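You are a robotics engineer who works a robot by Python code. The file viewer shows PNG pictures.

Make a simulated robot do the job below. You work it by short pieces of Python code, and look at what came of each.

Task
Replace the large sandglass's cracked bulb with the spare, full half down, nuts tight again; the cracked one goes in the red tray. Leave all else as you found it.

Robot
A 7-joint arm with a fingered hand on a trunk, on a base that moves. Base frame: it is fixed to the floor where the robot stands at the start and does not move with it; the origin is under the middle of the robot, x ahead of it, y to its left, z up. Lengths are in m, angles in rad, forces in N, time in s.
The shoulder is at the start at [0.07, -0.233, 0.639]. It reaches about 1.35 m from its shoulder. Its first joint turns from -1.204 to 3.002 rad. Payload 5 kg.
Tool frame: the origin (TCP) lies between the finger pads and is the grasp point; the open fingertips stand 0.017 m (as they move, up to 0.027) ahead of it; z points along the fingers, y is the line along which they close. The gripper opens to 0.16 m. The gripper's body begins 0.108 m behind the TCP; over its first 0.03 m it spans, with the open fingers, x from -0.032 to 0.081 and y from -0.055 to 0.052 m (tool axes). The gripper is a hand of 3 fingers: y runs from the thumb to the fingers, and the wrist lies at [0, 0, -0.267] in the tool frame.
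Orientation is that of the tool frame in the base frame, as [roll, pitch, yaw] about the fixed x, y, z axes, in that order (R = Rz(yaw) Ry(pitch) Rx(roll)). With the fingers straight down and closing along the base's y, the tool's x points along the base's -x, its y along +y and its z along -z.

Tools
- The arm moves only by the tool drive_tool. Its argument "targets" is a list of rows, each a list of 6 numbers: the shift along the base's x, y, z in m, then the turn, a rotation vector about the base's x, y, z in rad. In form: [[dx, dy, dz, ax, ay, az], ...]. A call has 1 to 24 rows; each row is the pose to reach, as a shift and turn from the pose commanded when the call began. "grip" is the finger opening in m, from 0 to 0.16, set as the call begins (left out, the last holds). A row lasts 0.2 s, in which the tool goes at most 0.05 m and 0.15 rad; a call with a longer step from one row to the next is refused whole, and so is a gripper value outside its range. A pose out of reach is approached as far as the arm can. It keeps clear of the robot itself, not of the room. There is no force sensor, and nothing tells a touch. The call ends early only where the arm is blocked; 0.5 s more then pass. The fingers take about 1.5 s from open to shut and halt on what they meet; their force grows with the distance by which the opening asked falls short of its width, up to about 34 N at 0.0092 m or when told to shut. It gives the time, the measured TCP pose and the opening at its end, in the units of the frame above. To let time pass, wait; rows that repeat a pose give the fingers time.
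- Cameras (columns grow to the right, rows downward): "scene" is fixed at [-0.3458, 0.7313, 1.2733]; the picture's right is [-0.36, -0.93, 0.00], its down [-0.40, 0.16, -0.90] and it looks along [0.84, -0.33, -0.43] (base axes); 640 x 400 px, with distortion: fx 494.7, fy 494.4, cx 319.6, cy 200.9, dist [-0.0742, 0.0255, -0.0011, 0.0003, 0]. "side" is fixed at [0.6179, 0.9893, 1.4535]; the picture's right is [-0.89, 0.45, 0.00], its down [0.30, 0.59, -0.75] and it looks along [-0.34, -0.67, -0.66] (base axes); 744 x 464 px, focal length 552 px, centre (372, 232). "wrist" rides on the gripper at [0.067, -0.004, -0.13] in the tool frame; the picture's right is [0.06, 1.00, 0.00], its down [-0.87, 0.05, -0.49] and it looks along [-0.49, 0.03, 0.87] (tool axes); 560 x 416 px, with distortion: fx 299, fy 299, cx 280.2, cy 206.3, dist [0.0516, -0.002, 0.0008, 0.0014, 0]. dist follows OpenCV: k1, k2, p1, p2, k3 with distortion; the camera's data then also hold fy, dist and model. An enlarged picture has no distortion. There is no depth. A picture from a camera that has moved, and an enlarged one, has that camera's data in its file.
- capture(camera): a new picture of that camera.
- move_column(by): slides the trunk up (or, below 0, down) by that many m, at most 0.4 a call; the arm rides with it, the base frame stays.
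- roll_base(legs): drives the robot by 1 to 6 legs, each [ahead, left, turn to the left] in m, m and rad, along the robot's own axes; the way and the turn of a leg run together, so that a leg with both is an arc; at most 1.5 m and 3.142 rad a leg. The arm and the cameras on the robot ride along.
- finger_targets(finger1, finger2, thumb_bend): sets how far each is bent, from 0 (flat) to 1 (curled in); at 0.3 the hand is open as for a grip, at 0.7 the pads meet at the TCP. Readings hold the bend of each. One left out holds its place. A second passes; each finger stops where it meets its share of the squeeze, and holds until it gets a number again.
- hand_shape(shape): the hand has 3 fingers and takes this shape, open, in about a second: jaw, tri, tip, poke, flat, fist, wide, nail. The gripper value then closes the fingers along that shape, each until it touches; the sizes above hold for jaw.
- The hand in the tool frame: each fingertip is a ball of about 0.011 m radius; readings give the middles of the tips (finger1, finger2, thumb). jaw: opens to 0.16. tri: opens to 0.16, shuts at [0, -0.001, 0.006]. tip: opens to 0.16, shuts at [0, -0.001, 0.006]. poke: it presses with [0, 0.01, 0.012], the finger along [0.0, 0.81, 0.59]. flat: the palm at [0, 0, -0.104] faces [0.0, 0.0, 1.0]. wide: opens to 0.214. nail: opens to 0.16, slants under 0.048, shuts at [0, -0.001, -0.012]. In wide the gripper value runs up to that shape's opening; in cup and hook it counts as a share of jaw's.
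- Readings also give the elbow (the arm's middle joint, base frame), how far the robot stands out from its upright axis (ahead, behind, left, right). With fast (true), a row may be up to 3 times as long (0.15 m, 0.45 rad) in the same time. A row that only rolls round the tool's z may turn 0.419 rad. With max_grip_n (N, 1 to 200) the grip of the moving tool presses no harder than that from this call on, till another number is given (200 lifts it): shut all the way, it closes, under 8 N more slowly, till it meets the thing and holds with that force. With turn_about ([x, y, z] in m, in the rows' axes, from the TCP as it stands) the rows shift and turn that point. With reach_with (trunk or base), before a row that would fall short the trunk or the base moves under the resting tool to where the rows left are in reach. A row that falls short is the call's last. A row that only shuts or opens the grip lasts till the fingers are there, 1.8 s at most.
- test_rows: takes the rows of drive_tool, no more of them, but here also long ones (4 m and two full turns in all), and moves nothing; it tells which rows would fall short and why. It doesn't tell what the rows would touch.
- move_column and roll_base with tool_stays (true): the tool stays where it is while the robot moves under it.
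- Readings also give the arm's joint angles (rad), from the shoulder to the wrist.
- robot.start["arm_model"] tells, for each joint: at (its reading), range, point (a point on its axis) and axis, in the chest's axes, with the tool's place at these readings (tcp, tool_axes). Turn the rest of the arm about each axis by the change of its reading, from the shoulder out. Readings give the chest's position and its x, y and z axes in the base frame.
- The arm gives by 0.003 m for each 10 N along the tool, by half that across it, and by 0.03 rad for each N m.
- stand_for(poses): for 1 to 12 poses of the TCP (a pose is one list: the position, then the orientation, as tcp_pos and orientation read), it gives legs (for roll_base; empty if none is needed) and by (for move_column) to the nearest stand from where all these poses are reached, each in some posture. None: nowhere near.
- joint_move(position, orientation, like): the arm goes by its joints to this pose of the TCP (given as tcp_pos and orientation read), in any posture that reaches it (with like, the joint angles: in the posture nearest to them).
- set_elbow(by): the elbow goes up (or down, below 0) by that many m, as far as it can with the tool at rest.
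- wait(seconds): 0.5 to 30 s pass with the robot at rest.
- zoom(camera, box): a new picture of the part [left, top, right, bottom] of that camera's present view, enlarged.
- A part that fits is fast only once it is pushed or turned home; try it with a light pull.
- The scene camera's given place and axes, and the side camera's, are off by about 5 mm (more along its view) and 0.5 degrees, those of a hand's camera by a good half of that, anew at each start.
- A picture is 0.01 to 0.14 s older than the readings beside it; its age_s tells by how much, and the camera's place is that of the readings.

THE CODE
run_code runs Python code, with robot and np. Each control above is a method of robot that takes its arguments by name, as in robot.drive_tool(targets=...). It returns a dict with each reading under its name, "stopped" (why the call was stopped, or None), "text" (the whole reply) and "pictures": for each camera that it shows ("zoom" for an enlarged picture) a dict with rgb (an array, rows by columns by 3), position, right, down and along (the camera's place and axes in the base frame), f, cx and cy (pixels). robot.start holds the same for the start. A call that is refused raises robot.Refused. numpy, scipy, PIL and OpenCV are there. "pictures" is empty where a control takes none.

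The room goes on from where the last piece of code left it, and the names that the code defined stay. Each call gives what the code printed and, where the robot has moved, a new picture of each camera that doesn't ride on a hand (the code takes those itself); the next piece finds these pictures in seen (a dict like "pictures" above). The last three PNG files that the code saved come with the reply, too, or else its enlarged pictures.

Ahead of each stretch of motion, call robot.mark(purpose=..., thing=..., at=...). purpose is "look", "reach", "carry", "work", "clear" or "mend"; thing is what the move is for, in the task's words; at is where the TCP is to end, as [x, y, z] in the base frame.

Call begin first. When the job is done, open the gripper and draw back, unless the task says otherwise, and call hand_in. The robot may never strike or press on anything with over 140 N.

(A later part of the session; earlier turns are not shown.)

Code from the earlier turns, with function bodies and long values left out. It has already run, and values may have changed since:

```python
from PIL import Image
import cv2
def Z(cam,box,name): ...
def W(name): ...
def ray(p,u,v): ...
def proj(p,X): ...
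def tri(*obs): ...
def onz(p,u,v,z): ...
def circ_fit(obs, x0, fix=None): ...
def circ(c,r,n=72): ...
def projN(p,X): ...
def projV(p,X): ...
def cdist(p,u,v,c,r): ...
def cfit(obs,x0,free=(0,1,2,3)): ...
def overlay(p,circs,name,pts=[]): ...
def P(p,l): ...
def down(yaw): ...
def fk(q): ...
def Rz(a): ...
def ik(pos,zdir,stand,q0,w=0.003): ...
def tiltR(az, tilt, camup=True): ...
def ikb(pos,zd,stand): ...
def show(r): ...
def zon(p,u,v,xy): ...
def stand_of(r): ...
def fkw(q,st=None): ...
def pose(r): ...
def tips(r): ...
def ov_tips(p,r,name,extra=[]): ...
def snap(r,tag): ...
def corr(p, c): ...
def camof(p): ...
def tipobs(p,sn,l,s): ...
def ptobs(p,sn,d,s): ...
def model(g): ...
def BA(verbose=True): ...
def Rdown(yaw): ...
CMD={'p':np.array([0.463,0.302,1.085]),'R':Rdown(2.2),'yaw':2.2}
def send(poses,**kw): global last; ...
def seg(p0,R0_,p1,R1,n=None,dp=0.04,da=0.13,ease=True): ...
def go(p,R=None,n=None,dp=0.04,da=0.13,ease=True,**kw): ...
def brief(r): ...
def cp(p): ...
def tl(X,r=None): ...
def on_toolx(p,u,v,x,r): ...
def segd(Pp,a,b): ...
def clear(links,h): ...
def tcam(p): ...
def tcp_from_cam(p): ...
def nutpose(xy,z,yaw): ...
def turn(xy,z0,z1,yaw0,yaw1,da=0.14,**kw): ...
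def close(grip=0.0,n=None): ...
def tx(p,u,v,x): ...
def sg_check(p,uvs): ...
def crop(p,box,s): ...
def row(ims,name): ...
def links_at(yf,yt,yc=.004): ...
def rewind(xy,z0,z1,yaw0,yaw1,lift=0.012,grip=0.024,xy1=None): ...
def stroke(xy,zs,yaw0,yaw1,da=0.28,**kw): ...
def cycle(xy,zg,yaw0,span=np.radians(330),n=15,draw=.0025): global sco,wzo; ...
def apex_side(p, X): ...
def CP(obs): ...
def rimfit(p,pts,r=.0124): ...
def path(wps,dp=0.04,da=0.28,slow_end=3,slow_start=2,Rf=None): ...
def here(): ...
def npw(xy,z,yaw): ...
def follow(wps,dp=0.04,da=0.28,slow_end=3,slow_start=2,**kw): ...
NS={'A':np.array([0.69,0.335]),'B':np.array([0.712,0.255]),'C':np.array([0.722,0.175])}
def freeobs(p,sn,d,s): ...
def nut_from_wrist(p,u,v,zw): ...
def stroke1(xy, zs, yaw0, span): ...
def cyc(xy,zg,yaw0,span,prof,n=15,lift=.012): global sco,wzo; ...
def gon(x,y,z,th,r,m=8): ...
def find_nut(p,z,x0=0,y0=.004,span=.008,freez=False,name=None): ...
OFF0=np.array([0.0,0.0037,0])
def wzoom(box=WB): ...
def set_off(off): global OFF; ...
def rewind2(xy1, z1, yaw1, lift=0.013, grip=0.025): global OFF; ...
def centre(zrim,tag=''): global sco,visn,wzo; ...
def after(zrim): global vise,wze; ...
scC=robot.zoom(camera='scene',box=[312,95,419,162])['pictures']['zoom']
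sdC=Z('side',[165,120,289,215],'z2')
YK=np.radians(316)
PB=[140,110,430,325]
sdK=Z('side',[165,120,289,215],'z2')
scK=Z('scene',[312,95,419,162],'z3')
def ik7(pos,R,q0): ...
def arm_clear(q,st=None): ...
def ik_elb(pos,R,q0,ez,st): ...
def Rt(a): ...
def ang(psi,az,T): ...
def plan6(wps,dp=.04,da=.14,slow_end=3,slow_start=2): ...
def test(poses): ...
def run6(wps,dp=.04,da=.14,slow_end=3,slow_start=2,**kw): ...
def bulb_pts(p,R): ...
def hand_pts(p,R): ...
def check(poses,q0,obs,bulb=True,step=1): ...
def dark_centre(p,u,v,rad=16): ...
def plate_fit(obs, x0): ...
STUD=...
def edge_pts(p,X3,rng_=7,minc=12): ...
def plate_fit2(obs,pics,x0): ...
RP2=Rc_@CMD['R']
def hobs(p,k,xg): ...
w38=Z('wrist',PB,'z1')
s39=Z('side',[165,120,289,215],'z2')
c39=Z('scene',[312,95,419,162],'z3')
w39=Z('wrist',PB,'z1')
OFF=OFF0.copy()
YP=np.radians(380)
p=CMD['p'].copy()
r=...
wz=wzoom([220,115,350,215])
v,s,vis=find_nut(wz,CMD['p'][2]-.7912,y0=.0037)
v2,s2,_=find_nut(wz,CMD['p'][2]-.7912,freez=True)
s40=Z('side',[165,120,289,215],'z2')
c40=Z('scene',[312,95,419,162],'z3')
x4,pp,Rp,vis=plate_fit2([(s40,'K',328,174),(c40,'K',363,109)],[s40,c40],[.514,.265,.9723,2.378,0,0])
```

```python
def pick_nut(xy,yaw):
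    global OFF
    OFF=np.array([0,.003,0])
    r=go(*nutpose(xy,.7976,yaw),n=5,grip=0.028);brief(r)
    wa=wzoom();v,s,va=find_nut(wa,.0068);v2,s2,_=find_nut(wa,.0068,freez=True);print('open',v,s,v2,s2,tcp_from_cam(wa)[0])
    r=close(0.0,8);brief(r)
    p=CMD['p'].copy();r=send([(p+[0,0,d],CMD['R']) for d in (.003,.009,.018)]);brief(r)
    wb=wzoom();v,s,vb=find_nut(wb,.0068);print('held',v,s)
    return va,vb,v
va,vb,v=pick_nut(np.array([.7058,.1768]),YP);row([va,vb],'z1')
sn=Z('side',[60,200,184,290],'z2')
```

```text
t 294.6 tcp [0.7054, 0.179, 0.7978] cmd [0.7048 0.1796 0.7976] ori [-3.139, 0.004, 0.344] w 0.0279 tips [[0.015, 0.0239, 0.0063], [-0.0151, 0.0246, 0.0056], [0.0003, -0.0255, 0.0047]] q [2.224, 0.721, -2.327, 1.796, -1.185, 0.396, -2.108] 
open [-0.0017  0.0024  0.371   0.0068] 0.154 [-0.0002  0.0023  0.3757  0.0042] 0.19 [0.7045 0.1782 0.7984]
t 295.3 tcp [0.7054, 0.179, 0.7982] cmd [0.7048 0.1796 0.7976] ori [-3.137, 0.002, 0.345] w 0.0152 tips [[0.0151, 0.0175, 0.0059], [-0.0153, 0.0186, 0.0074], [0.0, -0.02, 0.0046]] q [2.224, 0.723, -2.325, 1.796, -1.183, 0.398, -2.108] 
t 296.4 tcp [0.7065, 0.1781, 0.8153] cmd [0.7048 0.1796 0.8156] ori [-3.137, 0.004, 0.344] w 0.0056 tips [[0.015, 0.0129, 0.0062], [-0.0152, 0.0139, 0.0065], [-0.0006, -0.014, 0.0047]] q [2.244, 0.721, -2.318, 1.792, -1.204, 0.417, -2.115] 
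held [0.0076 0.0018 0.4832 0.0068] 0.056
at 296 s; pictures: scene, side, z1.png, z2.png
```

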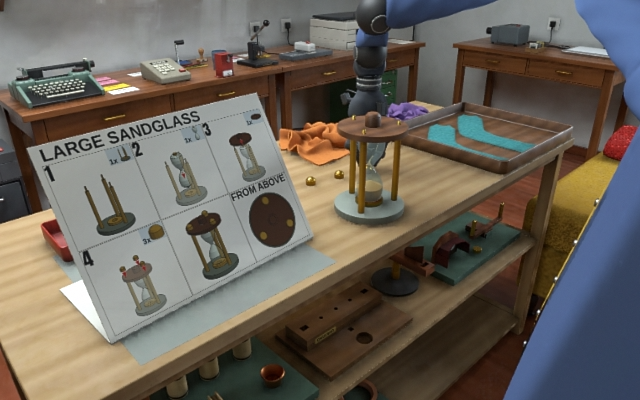

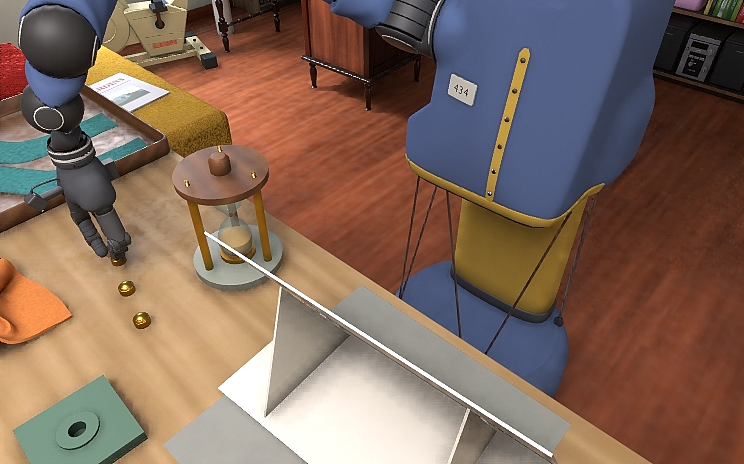

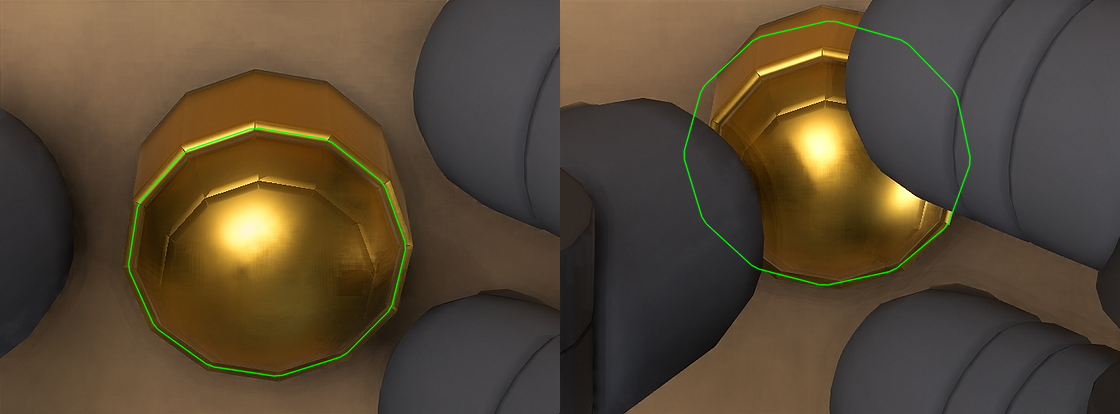

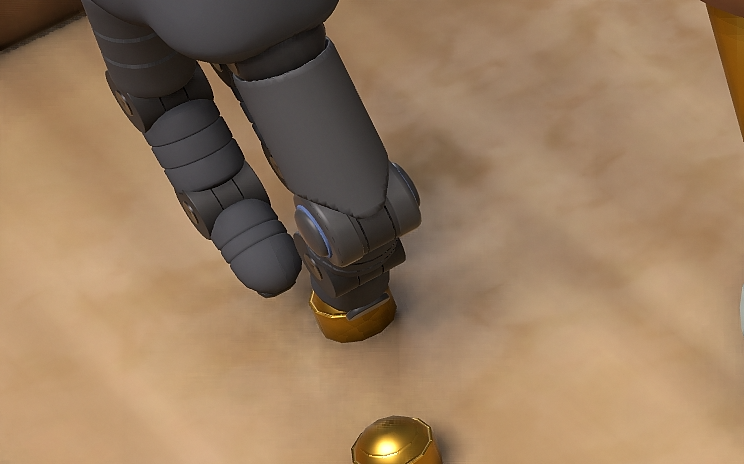

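```python
robot.mark(purpose='mend',thing='nut for the right post: grip again',at=[.7048,.1796,.7974])
xy=(CMD['p']+CMD['R']@[-.0005,.0023,0])[:2];OFF=np.array([0,.003,0])
ps=[(CMD['p'].copy(),CMD['R'])]*2+seg(CMD['p'],CMD['R'],*nutpose(xy,.7972,YP),n=4)
r=send(ps,grip=0.026);brief(r)
wa=wzoom();v,s,va=find_nut(wa,.005);print(v,s,tcp_from_cam(wa)[0])
r=send([(CMD['p'].copy(),CMD['R'])]*3,grip=0.0,max_grip_n=13);brief(r)
wb=wzoom();v,s,vb=find_nut(wb,.005);print(v,s,tcp_from_cam(wb)[0]);row([va,vb],'z1')
```

```text
t 298.3 tcp [0.7053, 0.1793, 0.7988] cmd [0.7041 0.1801 0.7972] ori [-3.139, 0.002, 0.344] w 0.0249 tips [[0.0145, 0.0239, 0.0065], [-0.0155, 0.024, 0.0064], [-0.0002, -0.0253, 0.0051]] q [2.22, 0.724, -2.318, 1.798, -1.19, 0.393, -2.107] 
[-0.0001  0.0032  0.3803  0.005 ] 0.2 [0.7035 0.1784 0.7981]
t 299.4 tcp [0.7053, 0.1795, 0.7987] cmd [0.7041 0.1801 0.7972] ori [-3.135, 0.002, 0.344] w 0.012 tips [[0.0154, 0.0158, 0.0059], [-0.0153, 0.0168, 0.0062], [0.0, -0.0179, 0.0046]] q [2.22, 0.726, -2.316, 1.796, -1.189, 0.394, -2.108] 
[0.0004 0.0025 0.4083 0.005 ] 0.102 [0.7051 0.18   0.7975]
at 299 s; pictures: scene, side, z1.png
```

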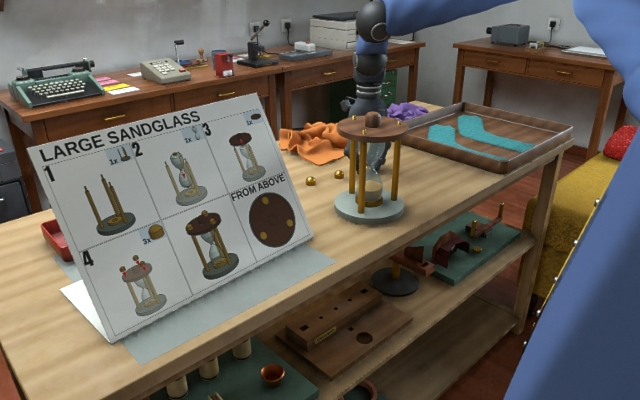

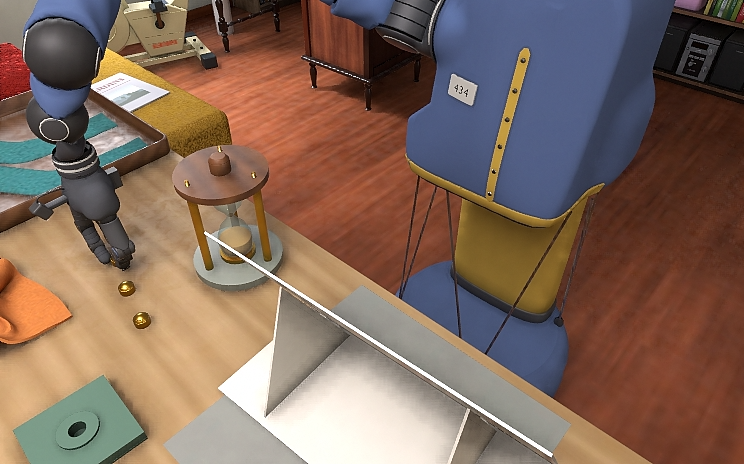

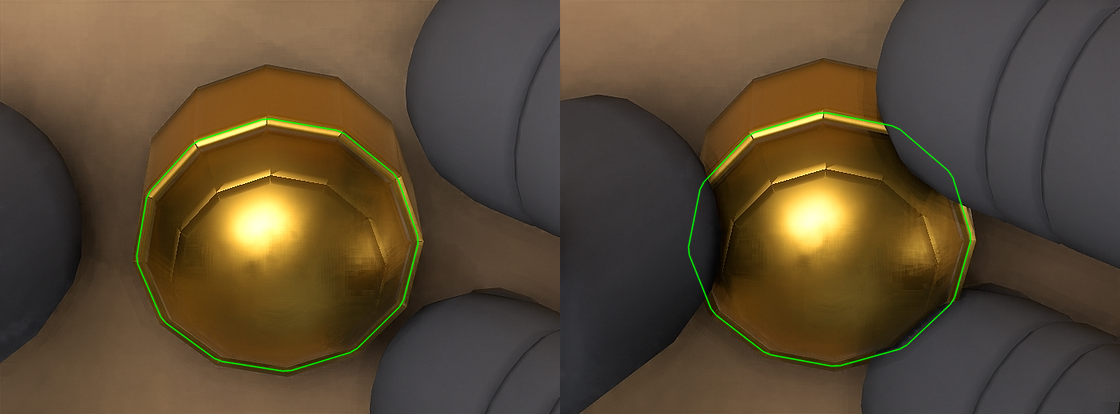

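```python
def lift_check():
    p=CMD['p'].copy();r=send([(p+[0,0,d],CMD['R']) for d in (.003,.009,.018)]);brief(r)
    wb=wzoom();v,s,vb=find_nut(wb,.006,span=.004);print('held',v,s);return r['width']>.0095 and abs(v[0])<.003,v,vb
YCs=np.radians(446)
robot.mark(purpose='carry',thing='nut for the right post',at=[*STUD['C'][:2],.993])
ok,v,vb=lift_check();print(ok)
if ok:
    OFF=np.array([v[0],v[1],0]);sC_=STUD['C'][:2]+[0,.0008];p=CMD['p'].copy()
    r=follow([[p[0]-.004,p[1],.90,YP+.1],[.655,.185,1.005,YP+.55],npw(sC_+[.035,-.008],1.032,YCs-.12),npw(sC_,1.004,YCs)],slow_end=3);brief(r)
    w41=Z('wrist',[200,100,380,290],'z1');wb=wzoom();v,s,vb=find_nut(wb,.006,span=.004);print(v,s,tcp_from_cam(wb)[0])
    s41=Z('side',[165,105,289,182],'z2');c41=Z('scene',[340,90,447,157],'z3');row([Image.fromarray(w41['rgb']),vb],'z1')
else: vb.save('z1.png')
```

```text
t 300.4 tcp [0.7034, 0.1806, 0.8145] cmd [0.7041 0.1801 0.8152] ori [-3.137, 0.002, 0.344] w 0.0119 tips [[0.0154, 0.0158, 0.0059], [-0.0153, 0.0168, 0.0062], [-0.0004, -0.0179, 0.0051]] q [2.238, 0.724, -2.309, 1.796, -1.208, 0.41, -2.112] 
held [-0.      0.0031  0.4217  0.006 ] 0.08
True
t 303.2 tcp [0.4987, 0.2114, 1.0038] cmd [0.498  0.2122 1.004 ] ori [3.141, 0.002, 1.498] w 0.0119 tips [[0.0154, 0.0158, 0.0059], [-0.0153, 0.0168, 0.0062], [-0.0004, -0.0179, 0.0051]] q [2.628, 0.674, -2.229, 2.138, -1.236, 0.696, -2.918] 
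[-0.0001  0.0032  0.4194  0.006 ] 0.111 [0.4982 0.2124 1.0042]
at 303 s; pictures: scene, side, z2.png, z3.png, z1.png
```

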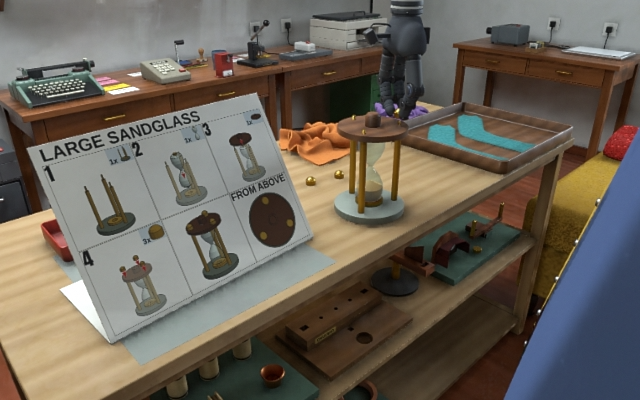

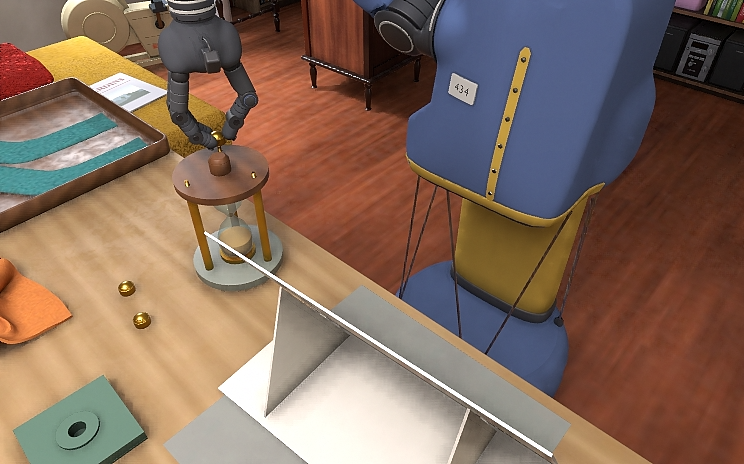

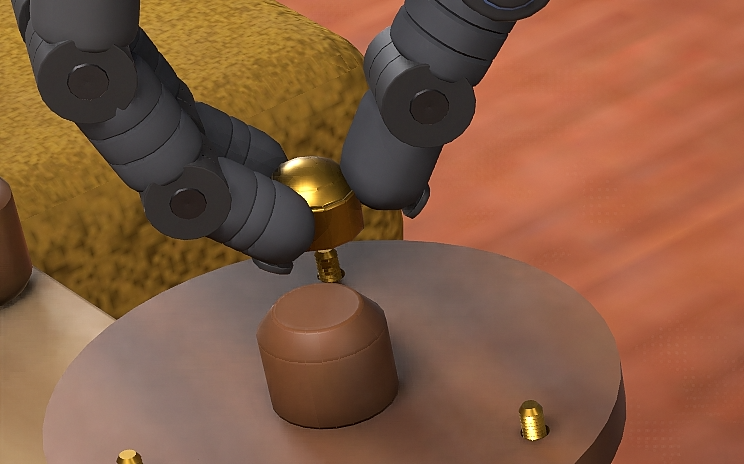

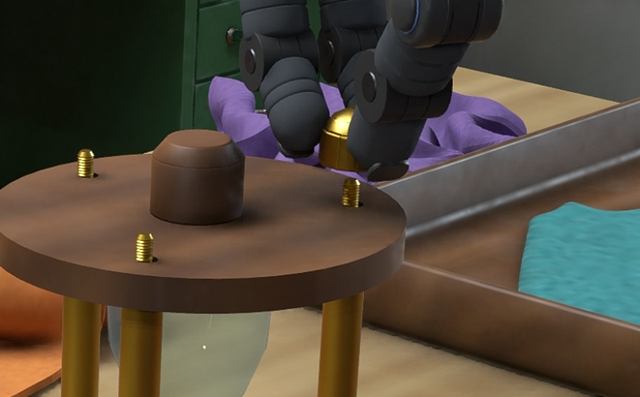

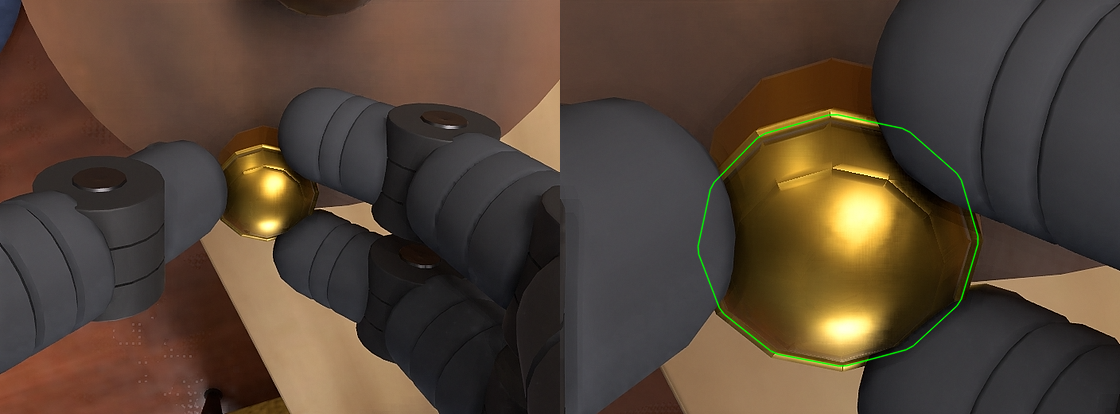

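```python
def nut_ov(p,xy,zf,stud,sc=5,half=60):
    q=cp(p);u,v=proj(q,[*xy,zf+.003]);box=(int(u)-half,int(v)-half,int(u)+half,int(v)+half)
    im=np.array(crop(p,box,sc));tr=lambda Pp:np.round(((Pp-box[:2]+.5)*sc-.5)*16).astype(np.int32)
    for z,rr in((zf,.0123),(zf+.0112,.0123)): cv2.polylines(im,[tr(projV(q,circ([*xy,z],rr)))],True,(0,255,0),1,cv2.LINE_AA,4)
    for z in(.9722,.9795): cv2.polylines(im,[tr(projV(q,circ([*stud[:2],z],.003)))],True,(255,0,255),1,cv2.LINE_AA,4)
    return Image.fromarray(im)
STUD={'A':tri((cp(s40),501,255.5),(cp(c40),309.5,205))[0],'B':tri((cp(s40),174,296),(cp(c40),250.5,121))[0],'C':tri((cp(s40),333.5,128),(cp(c40),517,151))[0]};print(STUD)
zf=1.004-.006-.0112
row([nut_ov(s41,STUD['C'][:2],zf,STUD['C'],6,65),nut_ov(c41,STUD['C'][:2],zf,STUD['C'],6,65)],'z1')
```

```text
{'A': array([0.4734, 0.3044, 0.9805]), 'B': array([0.5676, 0.2814, 0.9809]), 'C': array([0.5005, 0.2107, 0.9806])}
at 303 s; pictures: z1.png
```

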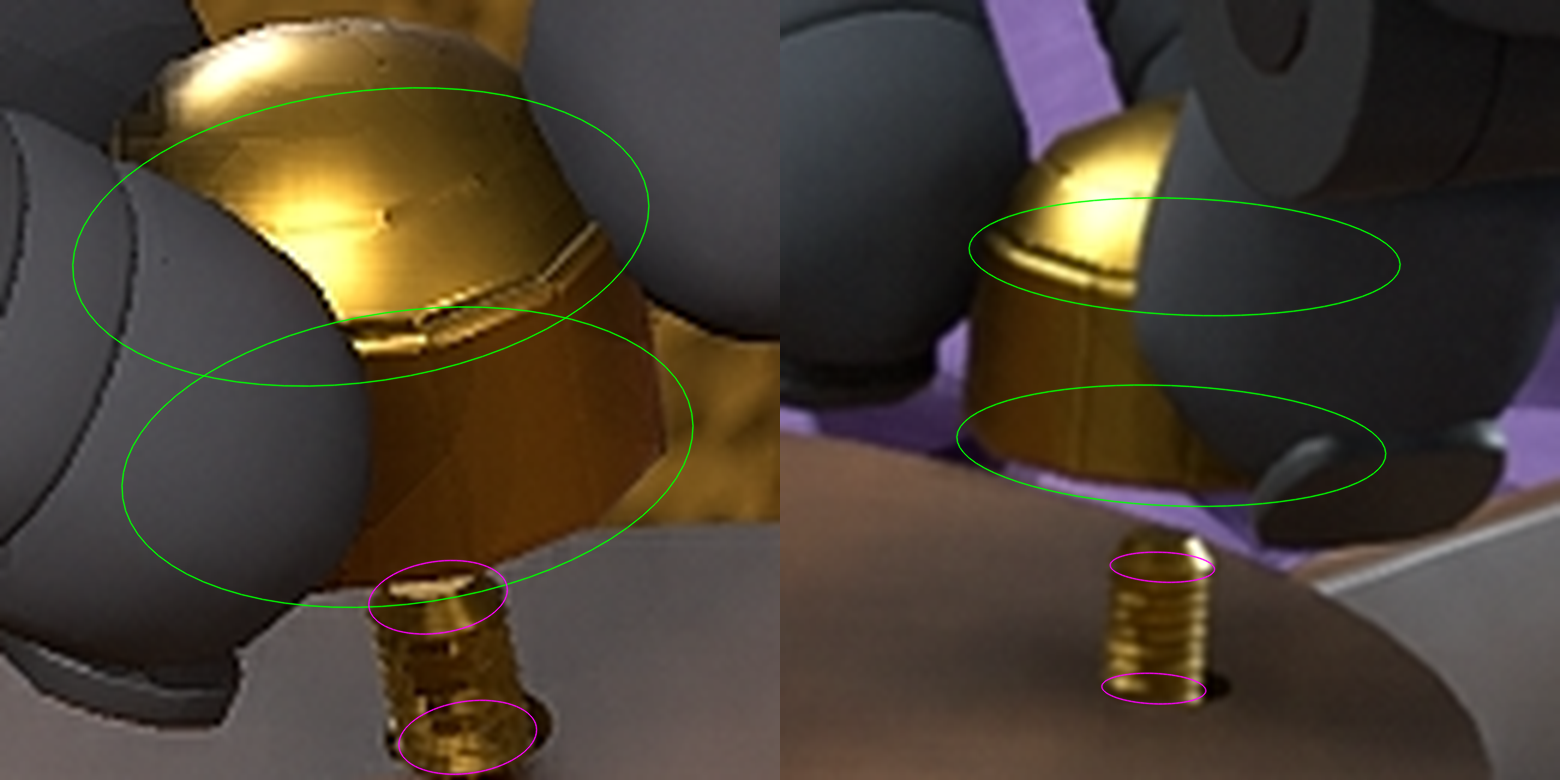

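```python
Cxy=(CMD['p']+CMD['R']@OFF)[:2]+[-.0005,.0005];print(Cxy)
r=send([nutpose(Cxy,z,YCs) for z in (1.002,.9995,.997,.995,.993,.9912)]);brief(r)
wb=wzoom();v,s,vb=find_nut(wb,.0047,span=.004);print(v,s,tcp_from_cam(wb)[0])
s41=Z('side',[165,105,289,182],'z2');c41=Z('scene',[340,90,447,157],'z3');vb.save('z2.png')
row([nut_ov(s41,STUD['C'][:2],.9762,STUD['C'],6,65),nut_ov(c41,STUD['C'][:2],.9762,STUD['C'],6,65)],'z1')
```

```text
[0.5006 0.2125]
t 304.7 tcp [0.4993, 0.2129, 0.9936] cmd [0.4975 0.2127 0.9912] ori [-3.139, 0.004, 1.498] w 0.0117 tips [[0.0147, 0.0149, 0.0058], [-0.015, 0.0167, 0.0061], [-0.0004, -0.0179, 0.0051]] q [2.609, 0.681, -2.229, 2.147, -1.227, 0.679, -2.909] 
[0.0006 0.0029 0.4132 0.0047] 0.11 [0.4985 0.212  0.9928]
at 305 s; pictures: scene, side, z3.png, z2.png, z1.png
```

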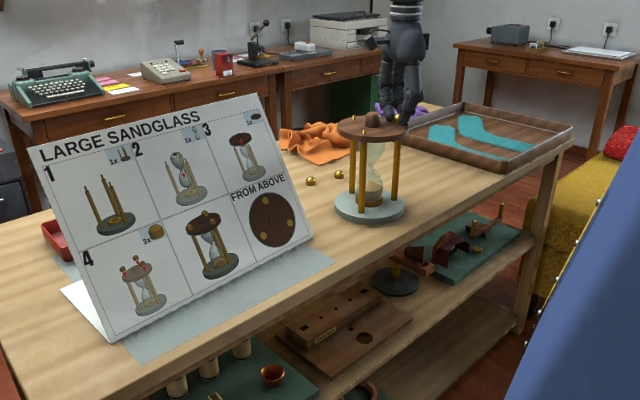

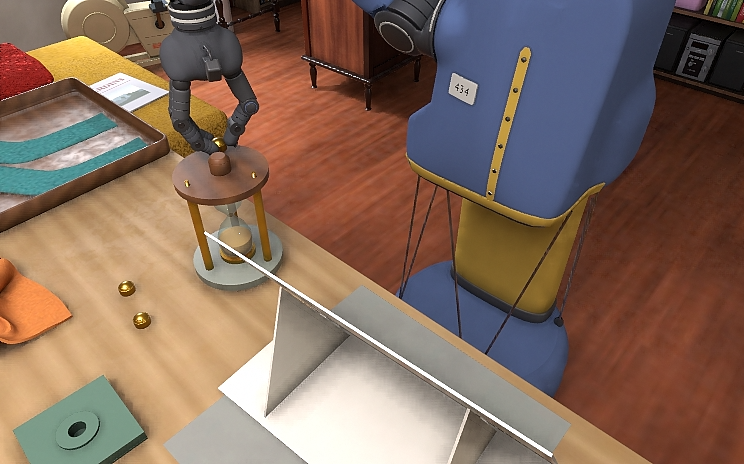

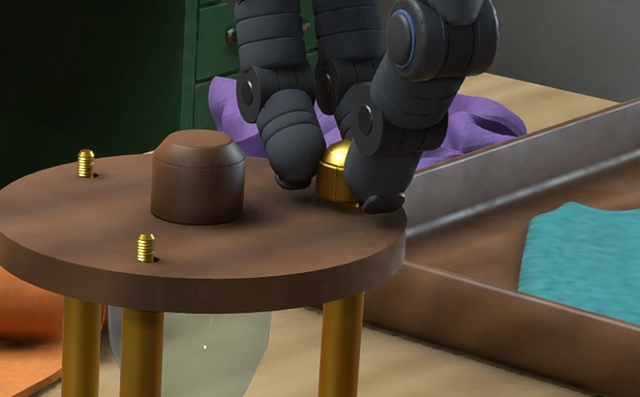

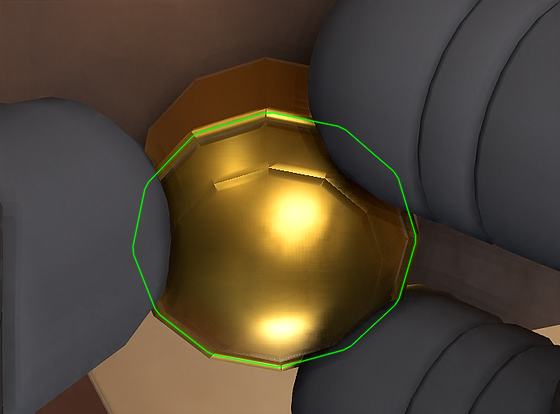

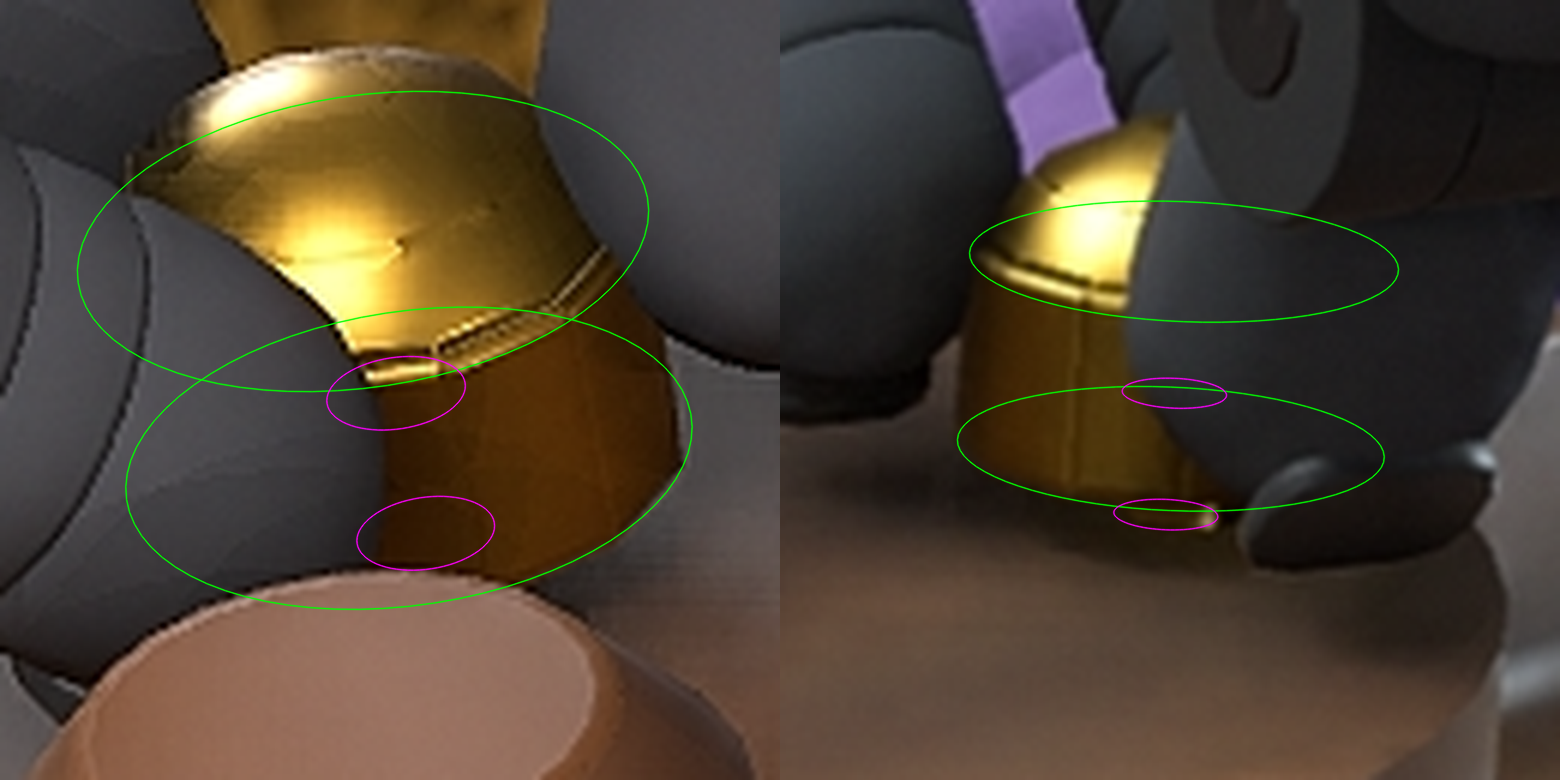

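```python
robot.mark(purpose='work',thing='nut on the right post: screw on',at=[*Cxy,.991])
def stroke_cw(xy,zs,yaw0,yaw1,da=.28,slow=True):
    span=yaw0-yaw1;st=[.07,.14,.2] if slow else [.14];n=int(np.ceil((span-sum(st)-.14)/da));st+=[(span-sum(st)-.14)/n]*n+[.14]
    a=np.cumsum(st);f,z=zip(*zs)
    r=send([nutpose(xy,np.interp(k/span,f,z),yaw0-k) for k in a],fast=True);CMD['yaw']=yaw1;return r
OFF=np.array([0.0003,.003,0]);Cxy=(CMD['p']+CMD['R']@OFF)[:2]
r=stroke_cw(Cxy,[(0,.9912),(1,.9908)],YCs,np.radians(111));brief(r)
wb=wzoom();v,s,vb=find_nut(wb,.0047,span=.004);print(v,s,tcp_from_cam(wb)[0])
s41=Z('side',[165,105,289,182],'z2');c41=Z('scene',[340,90,447,157],'z3');vb.save('z2.png')
row([nut_ov(s41,STUD['C'][:2],.9762,STUD['C'],6,65),nut_ov(c41,STUD['C'][:2],.9762,STUD['C'],6,65)],'z1')
```

```text
t 309.8 tcp [0.4994, 0.2105, 0.9916] cmd [0.4978 0.2114 0.9908] ori [-3.139, -0.001, 1.941] w 0.0116 tips [[0.0147, 0.0149, 0.0058], [-0.015, 0.0167, 0.0061], [0.0, -0.0176, 0.0048]] q [2.529, 0.723, -2.112, 2.143, -1.332, 0.653, 2.916] 
[0.0005 0.0024 0.3874 0.0047] 0.111 [0.4978 0.2098 0.9924]
at 310 s; pictures: scene, side, z3.png, z2.png, z1.png
```

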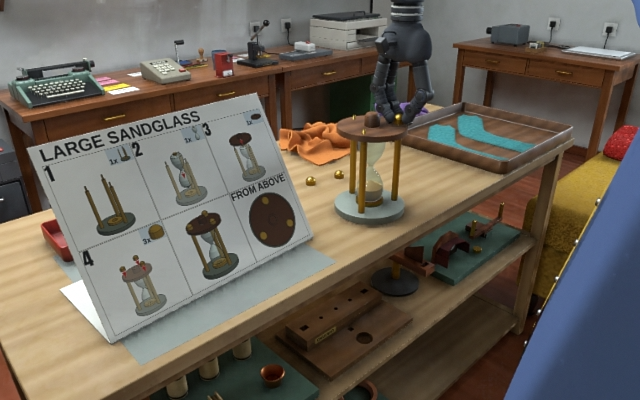

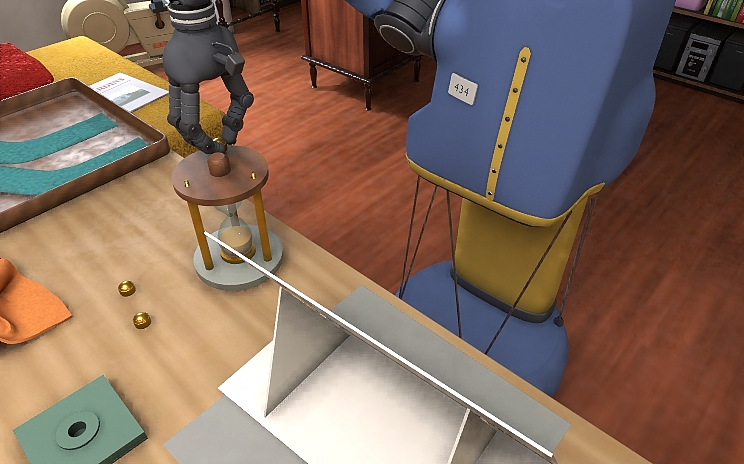

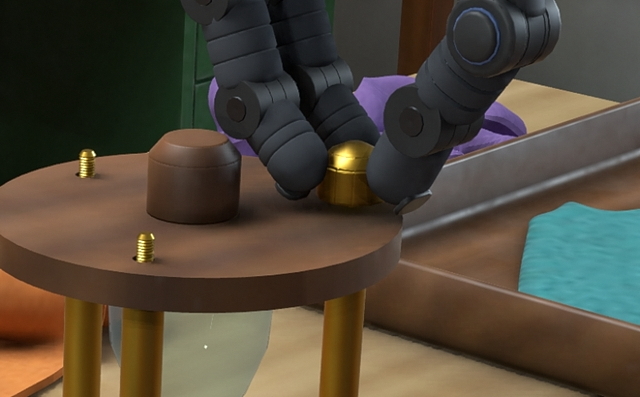

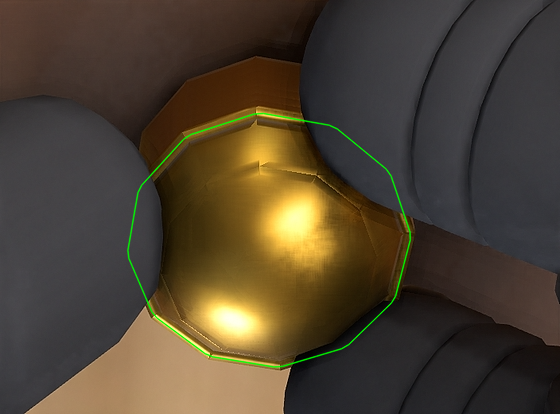

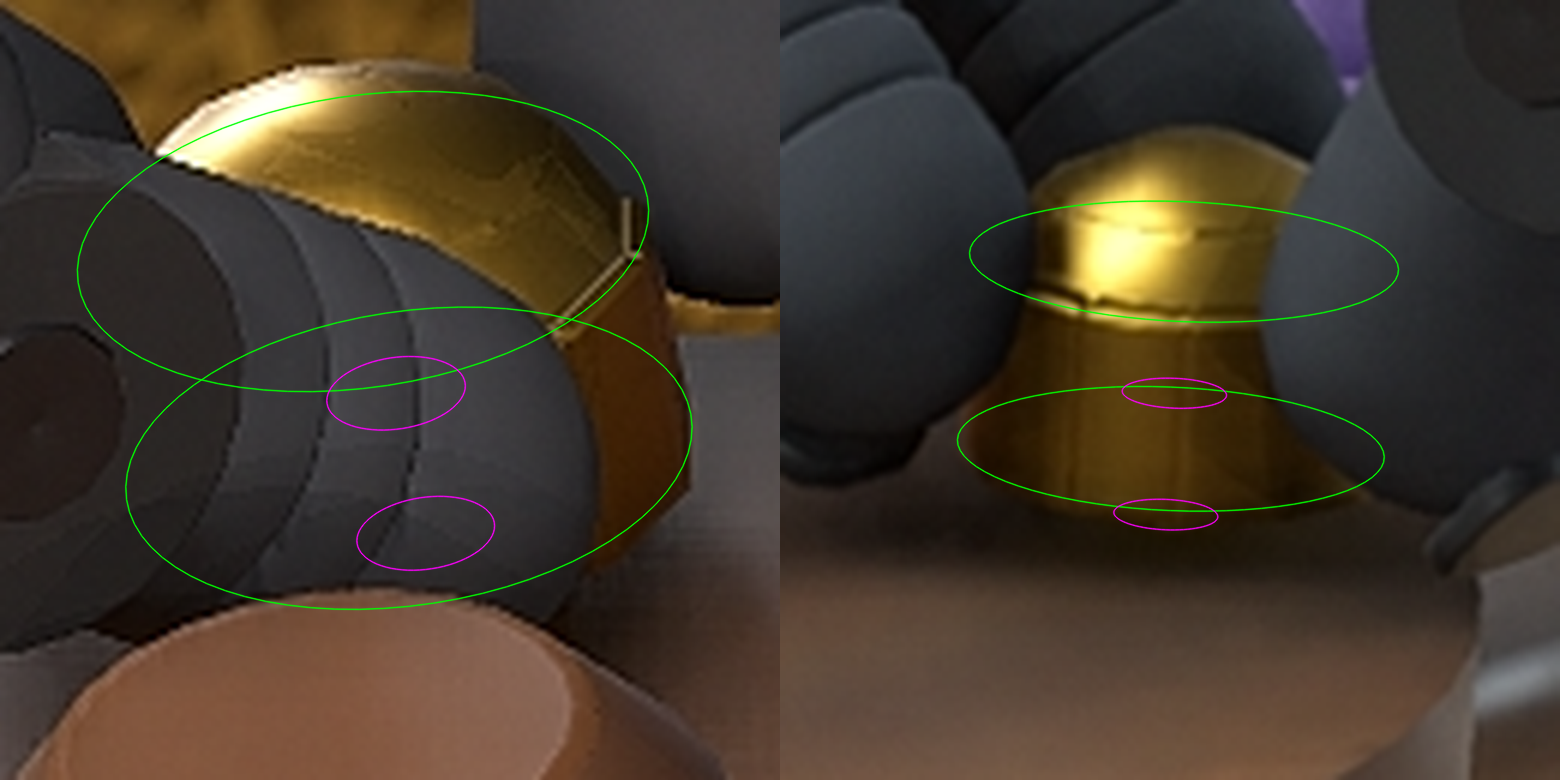

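```python
def szoom(box=[340,90,447,157]): return robot.zoom(camera='scene',box=box)['pictures']['zoom']
YCt=np.radians(111);cs_=[c41];f=.0036
for k in (2,3,4):
    zg=.9912
    r=rewind2(Cxy,zg,YCs)
    if r['stopped']:break
    Cxy,v,s=centre(.9834+f)
    if s<.1 or np.linalg.norm(v[:2]-OFF0[:2])>.004: print('check');break
    r=close(0.0,15)
    r=stroke_cw(Cxy,[(0,zg),(.5,zg),(.7,zg+.0005),(1,zg+.0005)],YCs,YCt,slow=False);brief(r);f-=.0009
    cs_.append(szoom())
    if r['stopped']:break
row([nut_ov(c,STUD['C'][:2],.9722,STUD['C'],4,50) for c in cs_],'z1');Image.fromarray(cs_[-1]['rgb']).save('z2.png');visn.save('z3.png')
```

```text
nut in hand [0.0004 0.0033 0.4639 0.0042] 0.225 centre [0.5002 0.2132]
t 321.6 tcp [0.4972, 0.2109, 0.9914] cmd [0.4972 0.2116 0.9917] ori [-3.135, -0.001, 1.936] w 0.0131 tips [[0.0145, 0.0173, 0.0046], [-0.0157, 0.0171, 0.0063], [-0.0002, -0.0164, 0.0053]] q [2.539, 0.717, -2.126, 2.147, -1.319, 0.658, 2.923] 
 nut in hand [-0.0014  0.0045  0.3439  0.0051] 0.231 centre [0.5009 0.2117]
t 333.8 tcp [0.4974, 0.211, 0.9951] cmd [0.4962 0.2115 0.9917] ori [3.136, 0.002, 1.937] w 0.0106 tips [[0.0154, 0.0079, 0.005], [-0.0147, 0.0196, 0.0052], [-0.0007, -0.0156, 0.004]] q [2.555, 0.714, -2.136, 2.15, -1.307, 0.656, 2.929] 
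 nut in hand [-0.0041  0.0045  0.1828  0.006 ] 0.198 centre [0.5014 0.2076]
check
at 340 s; pictures: scene, side, z1.png, z2.png, z3.png
```

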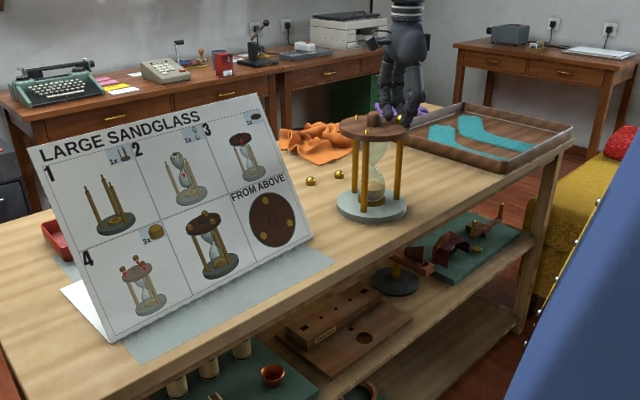

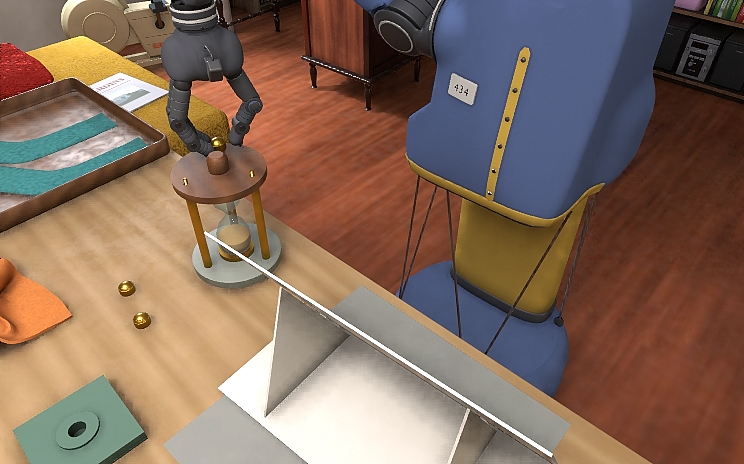

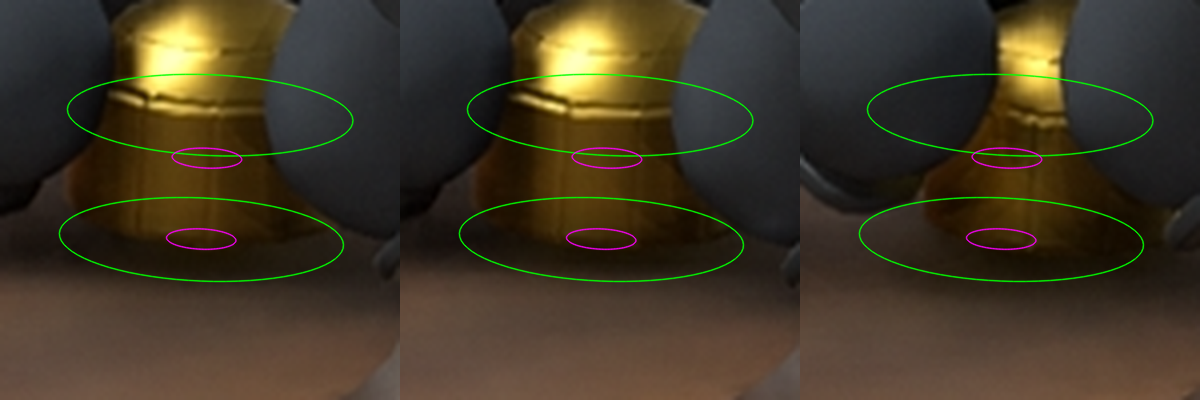

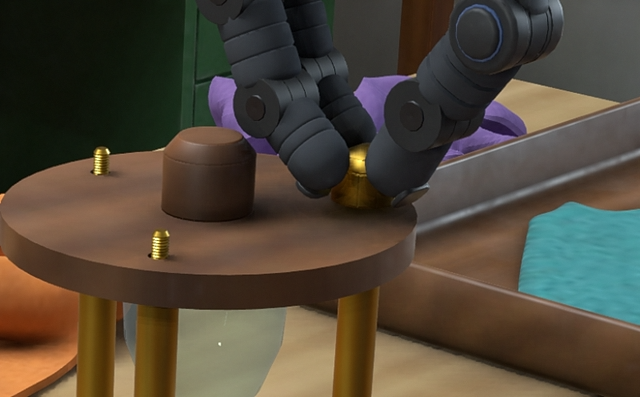

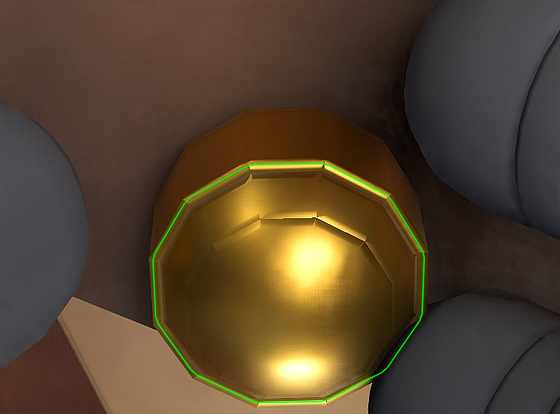

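```python
s42=Z('side',[160,110,284,205],'z2');c42=Z('scene',[322,95,429,162],'z3')
x5,pp,Rp,vis=plate_fit2([],[s42,c42],[.5145,.260,.9723,2.378,0,0]) if False else (None,)*4
v2,s2,_=find_nut(wzo,.005,x0=-.004,freez=True);print(v2,s2)
```

```text
[-0.0044  0.0045  0.1775  0.0066] 0.2
at 340 s; pictures: z2.png, z3.png
```

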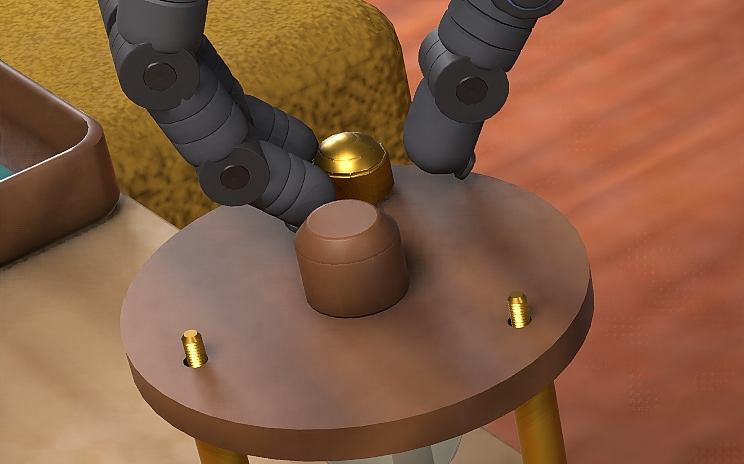

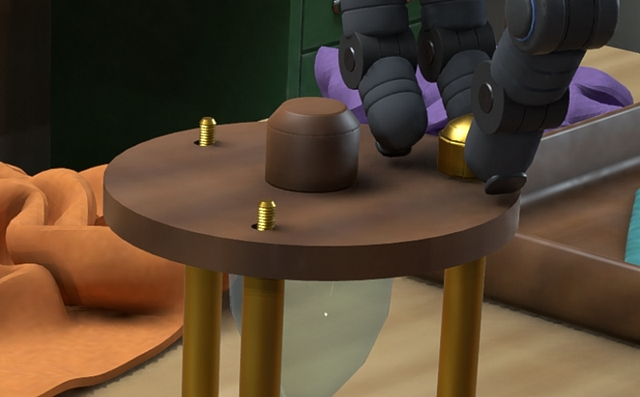

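```python
def frame_from(a,b):
    m=(a+b)[:2]/2;d=(b-a)[:2];d/=np.linalg.norm(d);n=np.array([d[1],-d[0]]);return m+n*.0562*1.5,m+n*.0562*.5
a=tri((cp(s42),517,295),(cp(c42),266,202))[0];b=tri((cp(s42),191,333),(cp(c42),207,118))[0];c_,ce=frame_from(a,b)
print(a,b,c_,ce,'check old',frame_from(STUD['A'],STUD['B']),STUD['C'])
c_=c_+(STUD['C'][:2]-frame_from(STUD['A'],STUD['B'])[0])
# reference: nut C seated, before it was undone
a0=tri((cp(sdC),501,255.5),(cp(scC),308.5,204))[0];b0=tri((cp(sdC),174,300),(cp(scC),245,121))[0];c0=frame_from(a0,b0)[0]+(STUD['C'][:2]-frame_from(STUD['A'],STUD['B'])[0])
row([nut_ov(scC,c0,.9722,c0,5,50),nut_ov(c42,c_,.9722,c_,5,50),nut_ov(s42,c_,.9722,c_,4,62)],'z1');print(c0,c_)
```

```text
[0.4742 0.2983 0.9805] [0.5683 0.2749 0.9813] [0.5009 0.2048] [0.5145 0.2594] check old (array([0.5005, 0.211 ]), array([0.5139, 0.2656])) [0.5005 0.2107 0.9806]
[0.5022 0.2115] [0.5009 0.2045]
at 340 s; pictures: z1.png
```

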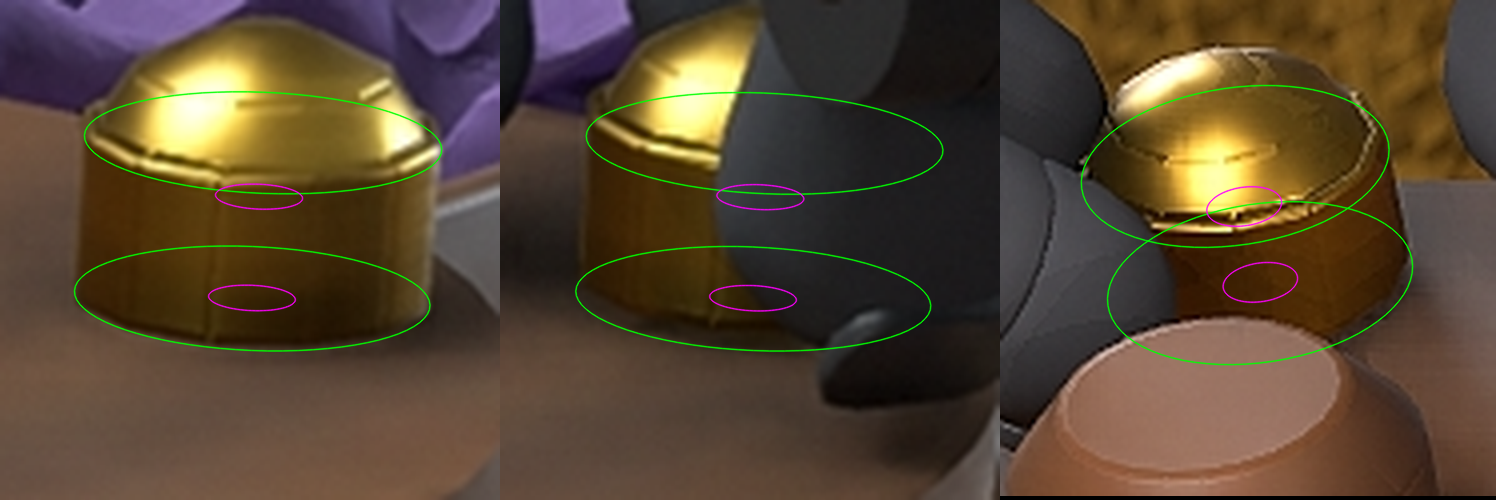

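```python
OFF=np.array([0,.003,0]);Cxy=np.array([.5014,.2070]);zg=.9903
r=go(*nutpose(Cxy,zg,YCs),n=3)
Cxy,v,s=centre(.9834+.001)
r=close(0.008,200);brief(r)
YCm=np.radians(218)
r=stroke_cw(Cxy,[(0,zg),(1,zg-.0005)],YCs,YCm,slow=False);brief(r)
after(.9838);row([visn,vise],'z1')
s43=Z('side',[160,110,284,205],'z2');c43=Z('scene',[322,95,429,162],'z3')
```

```text
nut in hand [-0.0005  0.0035  0.1796  0.0059] 0.22 centre [0.5019 0.2065]
t 341.6 tcp [0.4977, 0.2077, 0.9909] cmd [0.4984 0.2072 0.9903] ori [-3.14, -0.002, 1.503] w 0.0142 tips [[0.0153, 0.0152, 0.0047], [-0.0147, 0.0186, 0.0055], [0.0004, -0.0166, 0.0034]] q [2.648, 0.67, -2.283, 2.159, -1.182, 0.682, -2.908] 
t 345.3 tcp [0.5031, 0.2017, 0.9907] cmd [0.5037 0.2034 0.9898] ori [-3.139, 0.001, -2.48] w 0.0143 tips [[0.0153, 0.0152, 0.0047], [-0.015, 0.0155, 0.0049], [-0.0001, -0.0144, 0.0038]] q [2.55, 0.728, -2.14, 2.145, -1.325, 0.649, 1.04] 
  after: nut in hand [0.0005 0.0033 0.2892 0.006 ] 0.126 [0.5013 0.2057]
at 345 s; pictures: scene, side, z1.png, z2.png, z3.png
```

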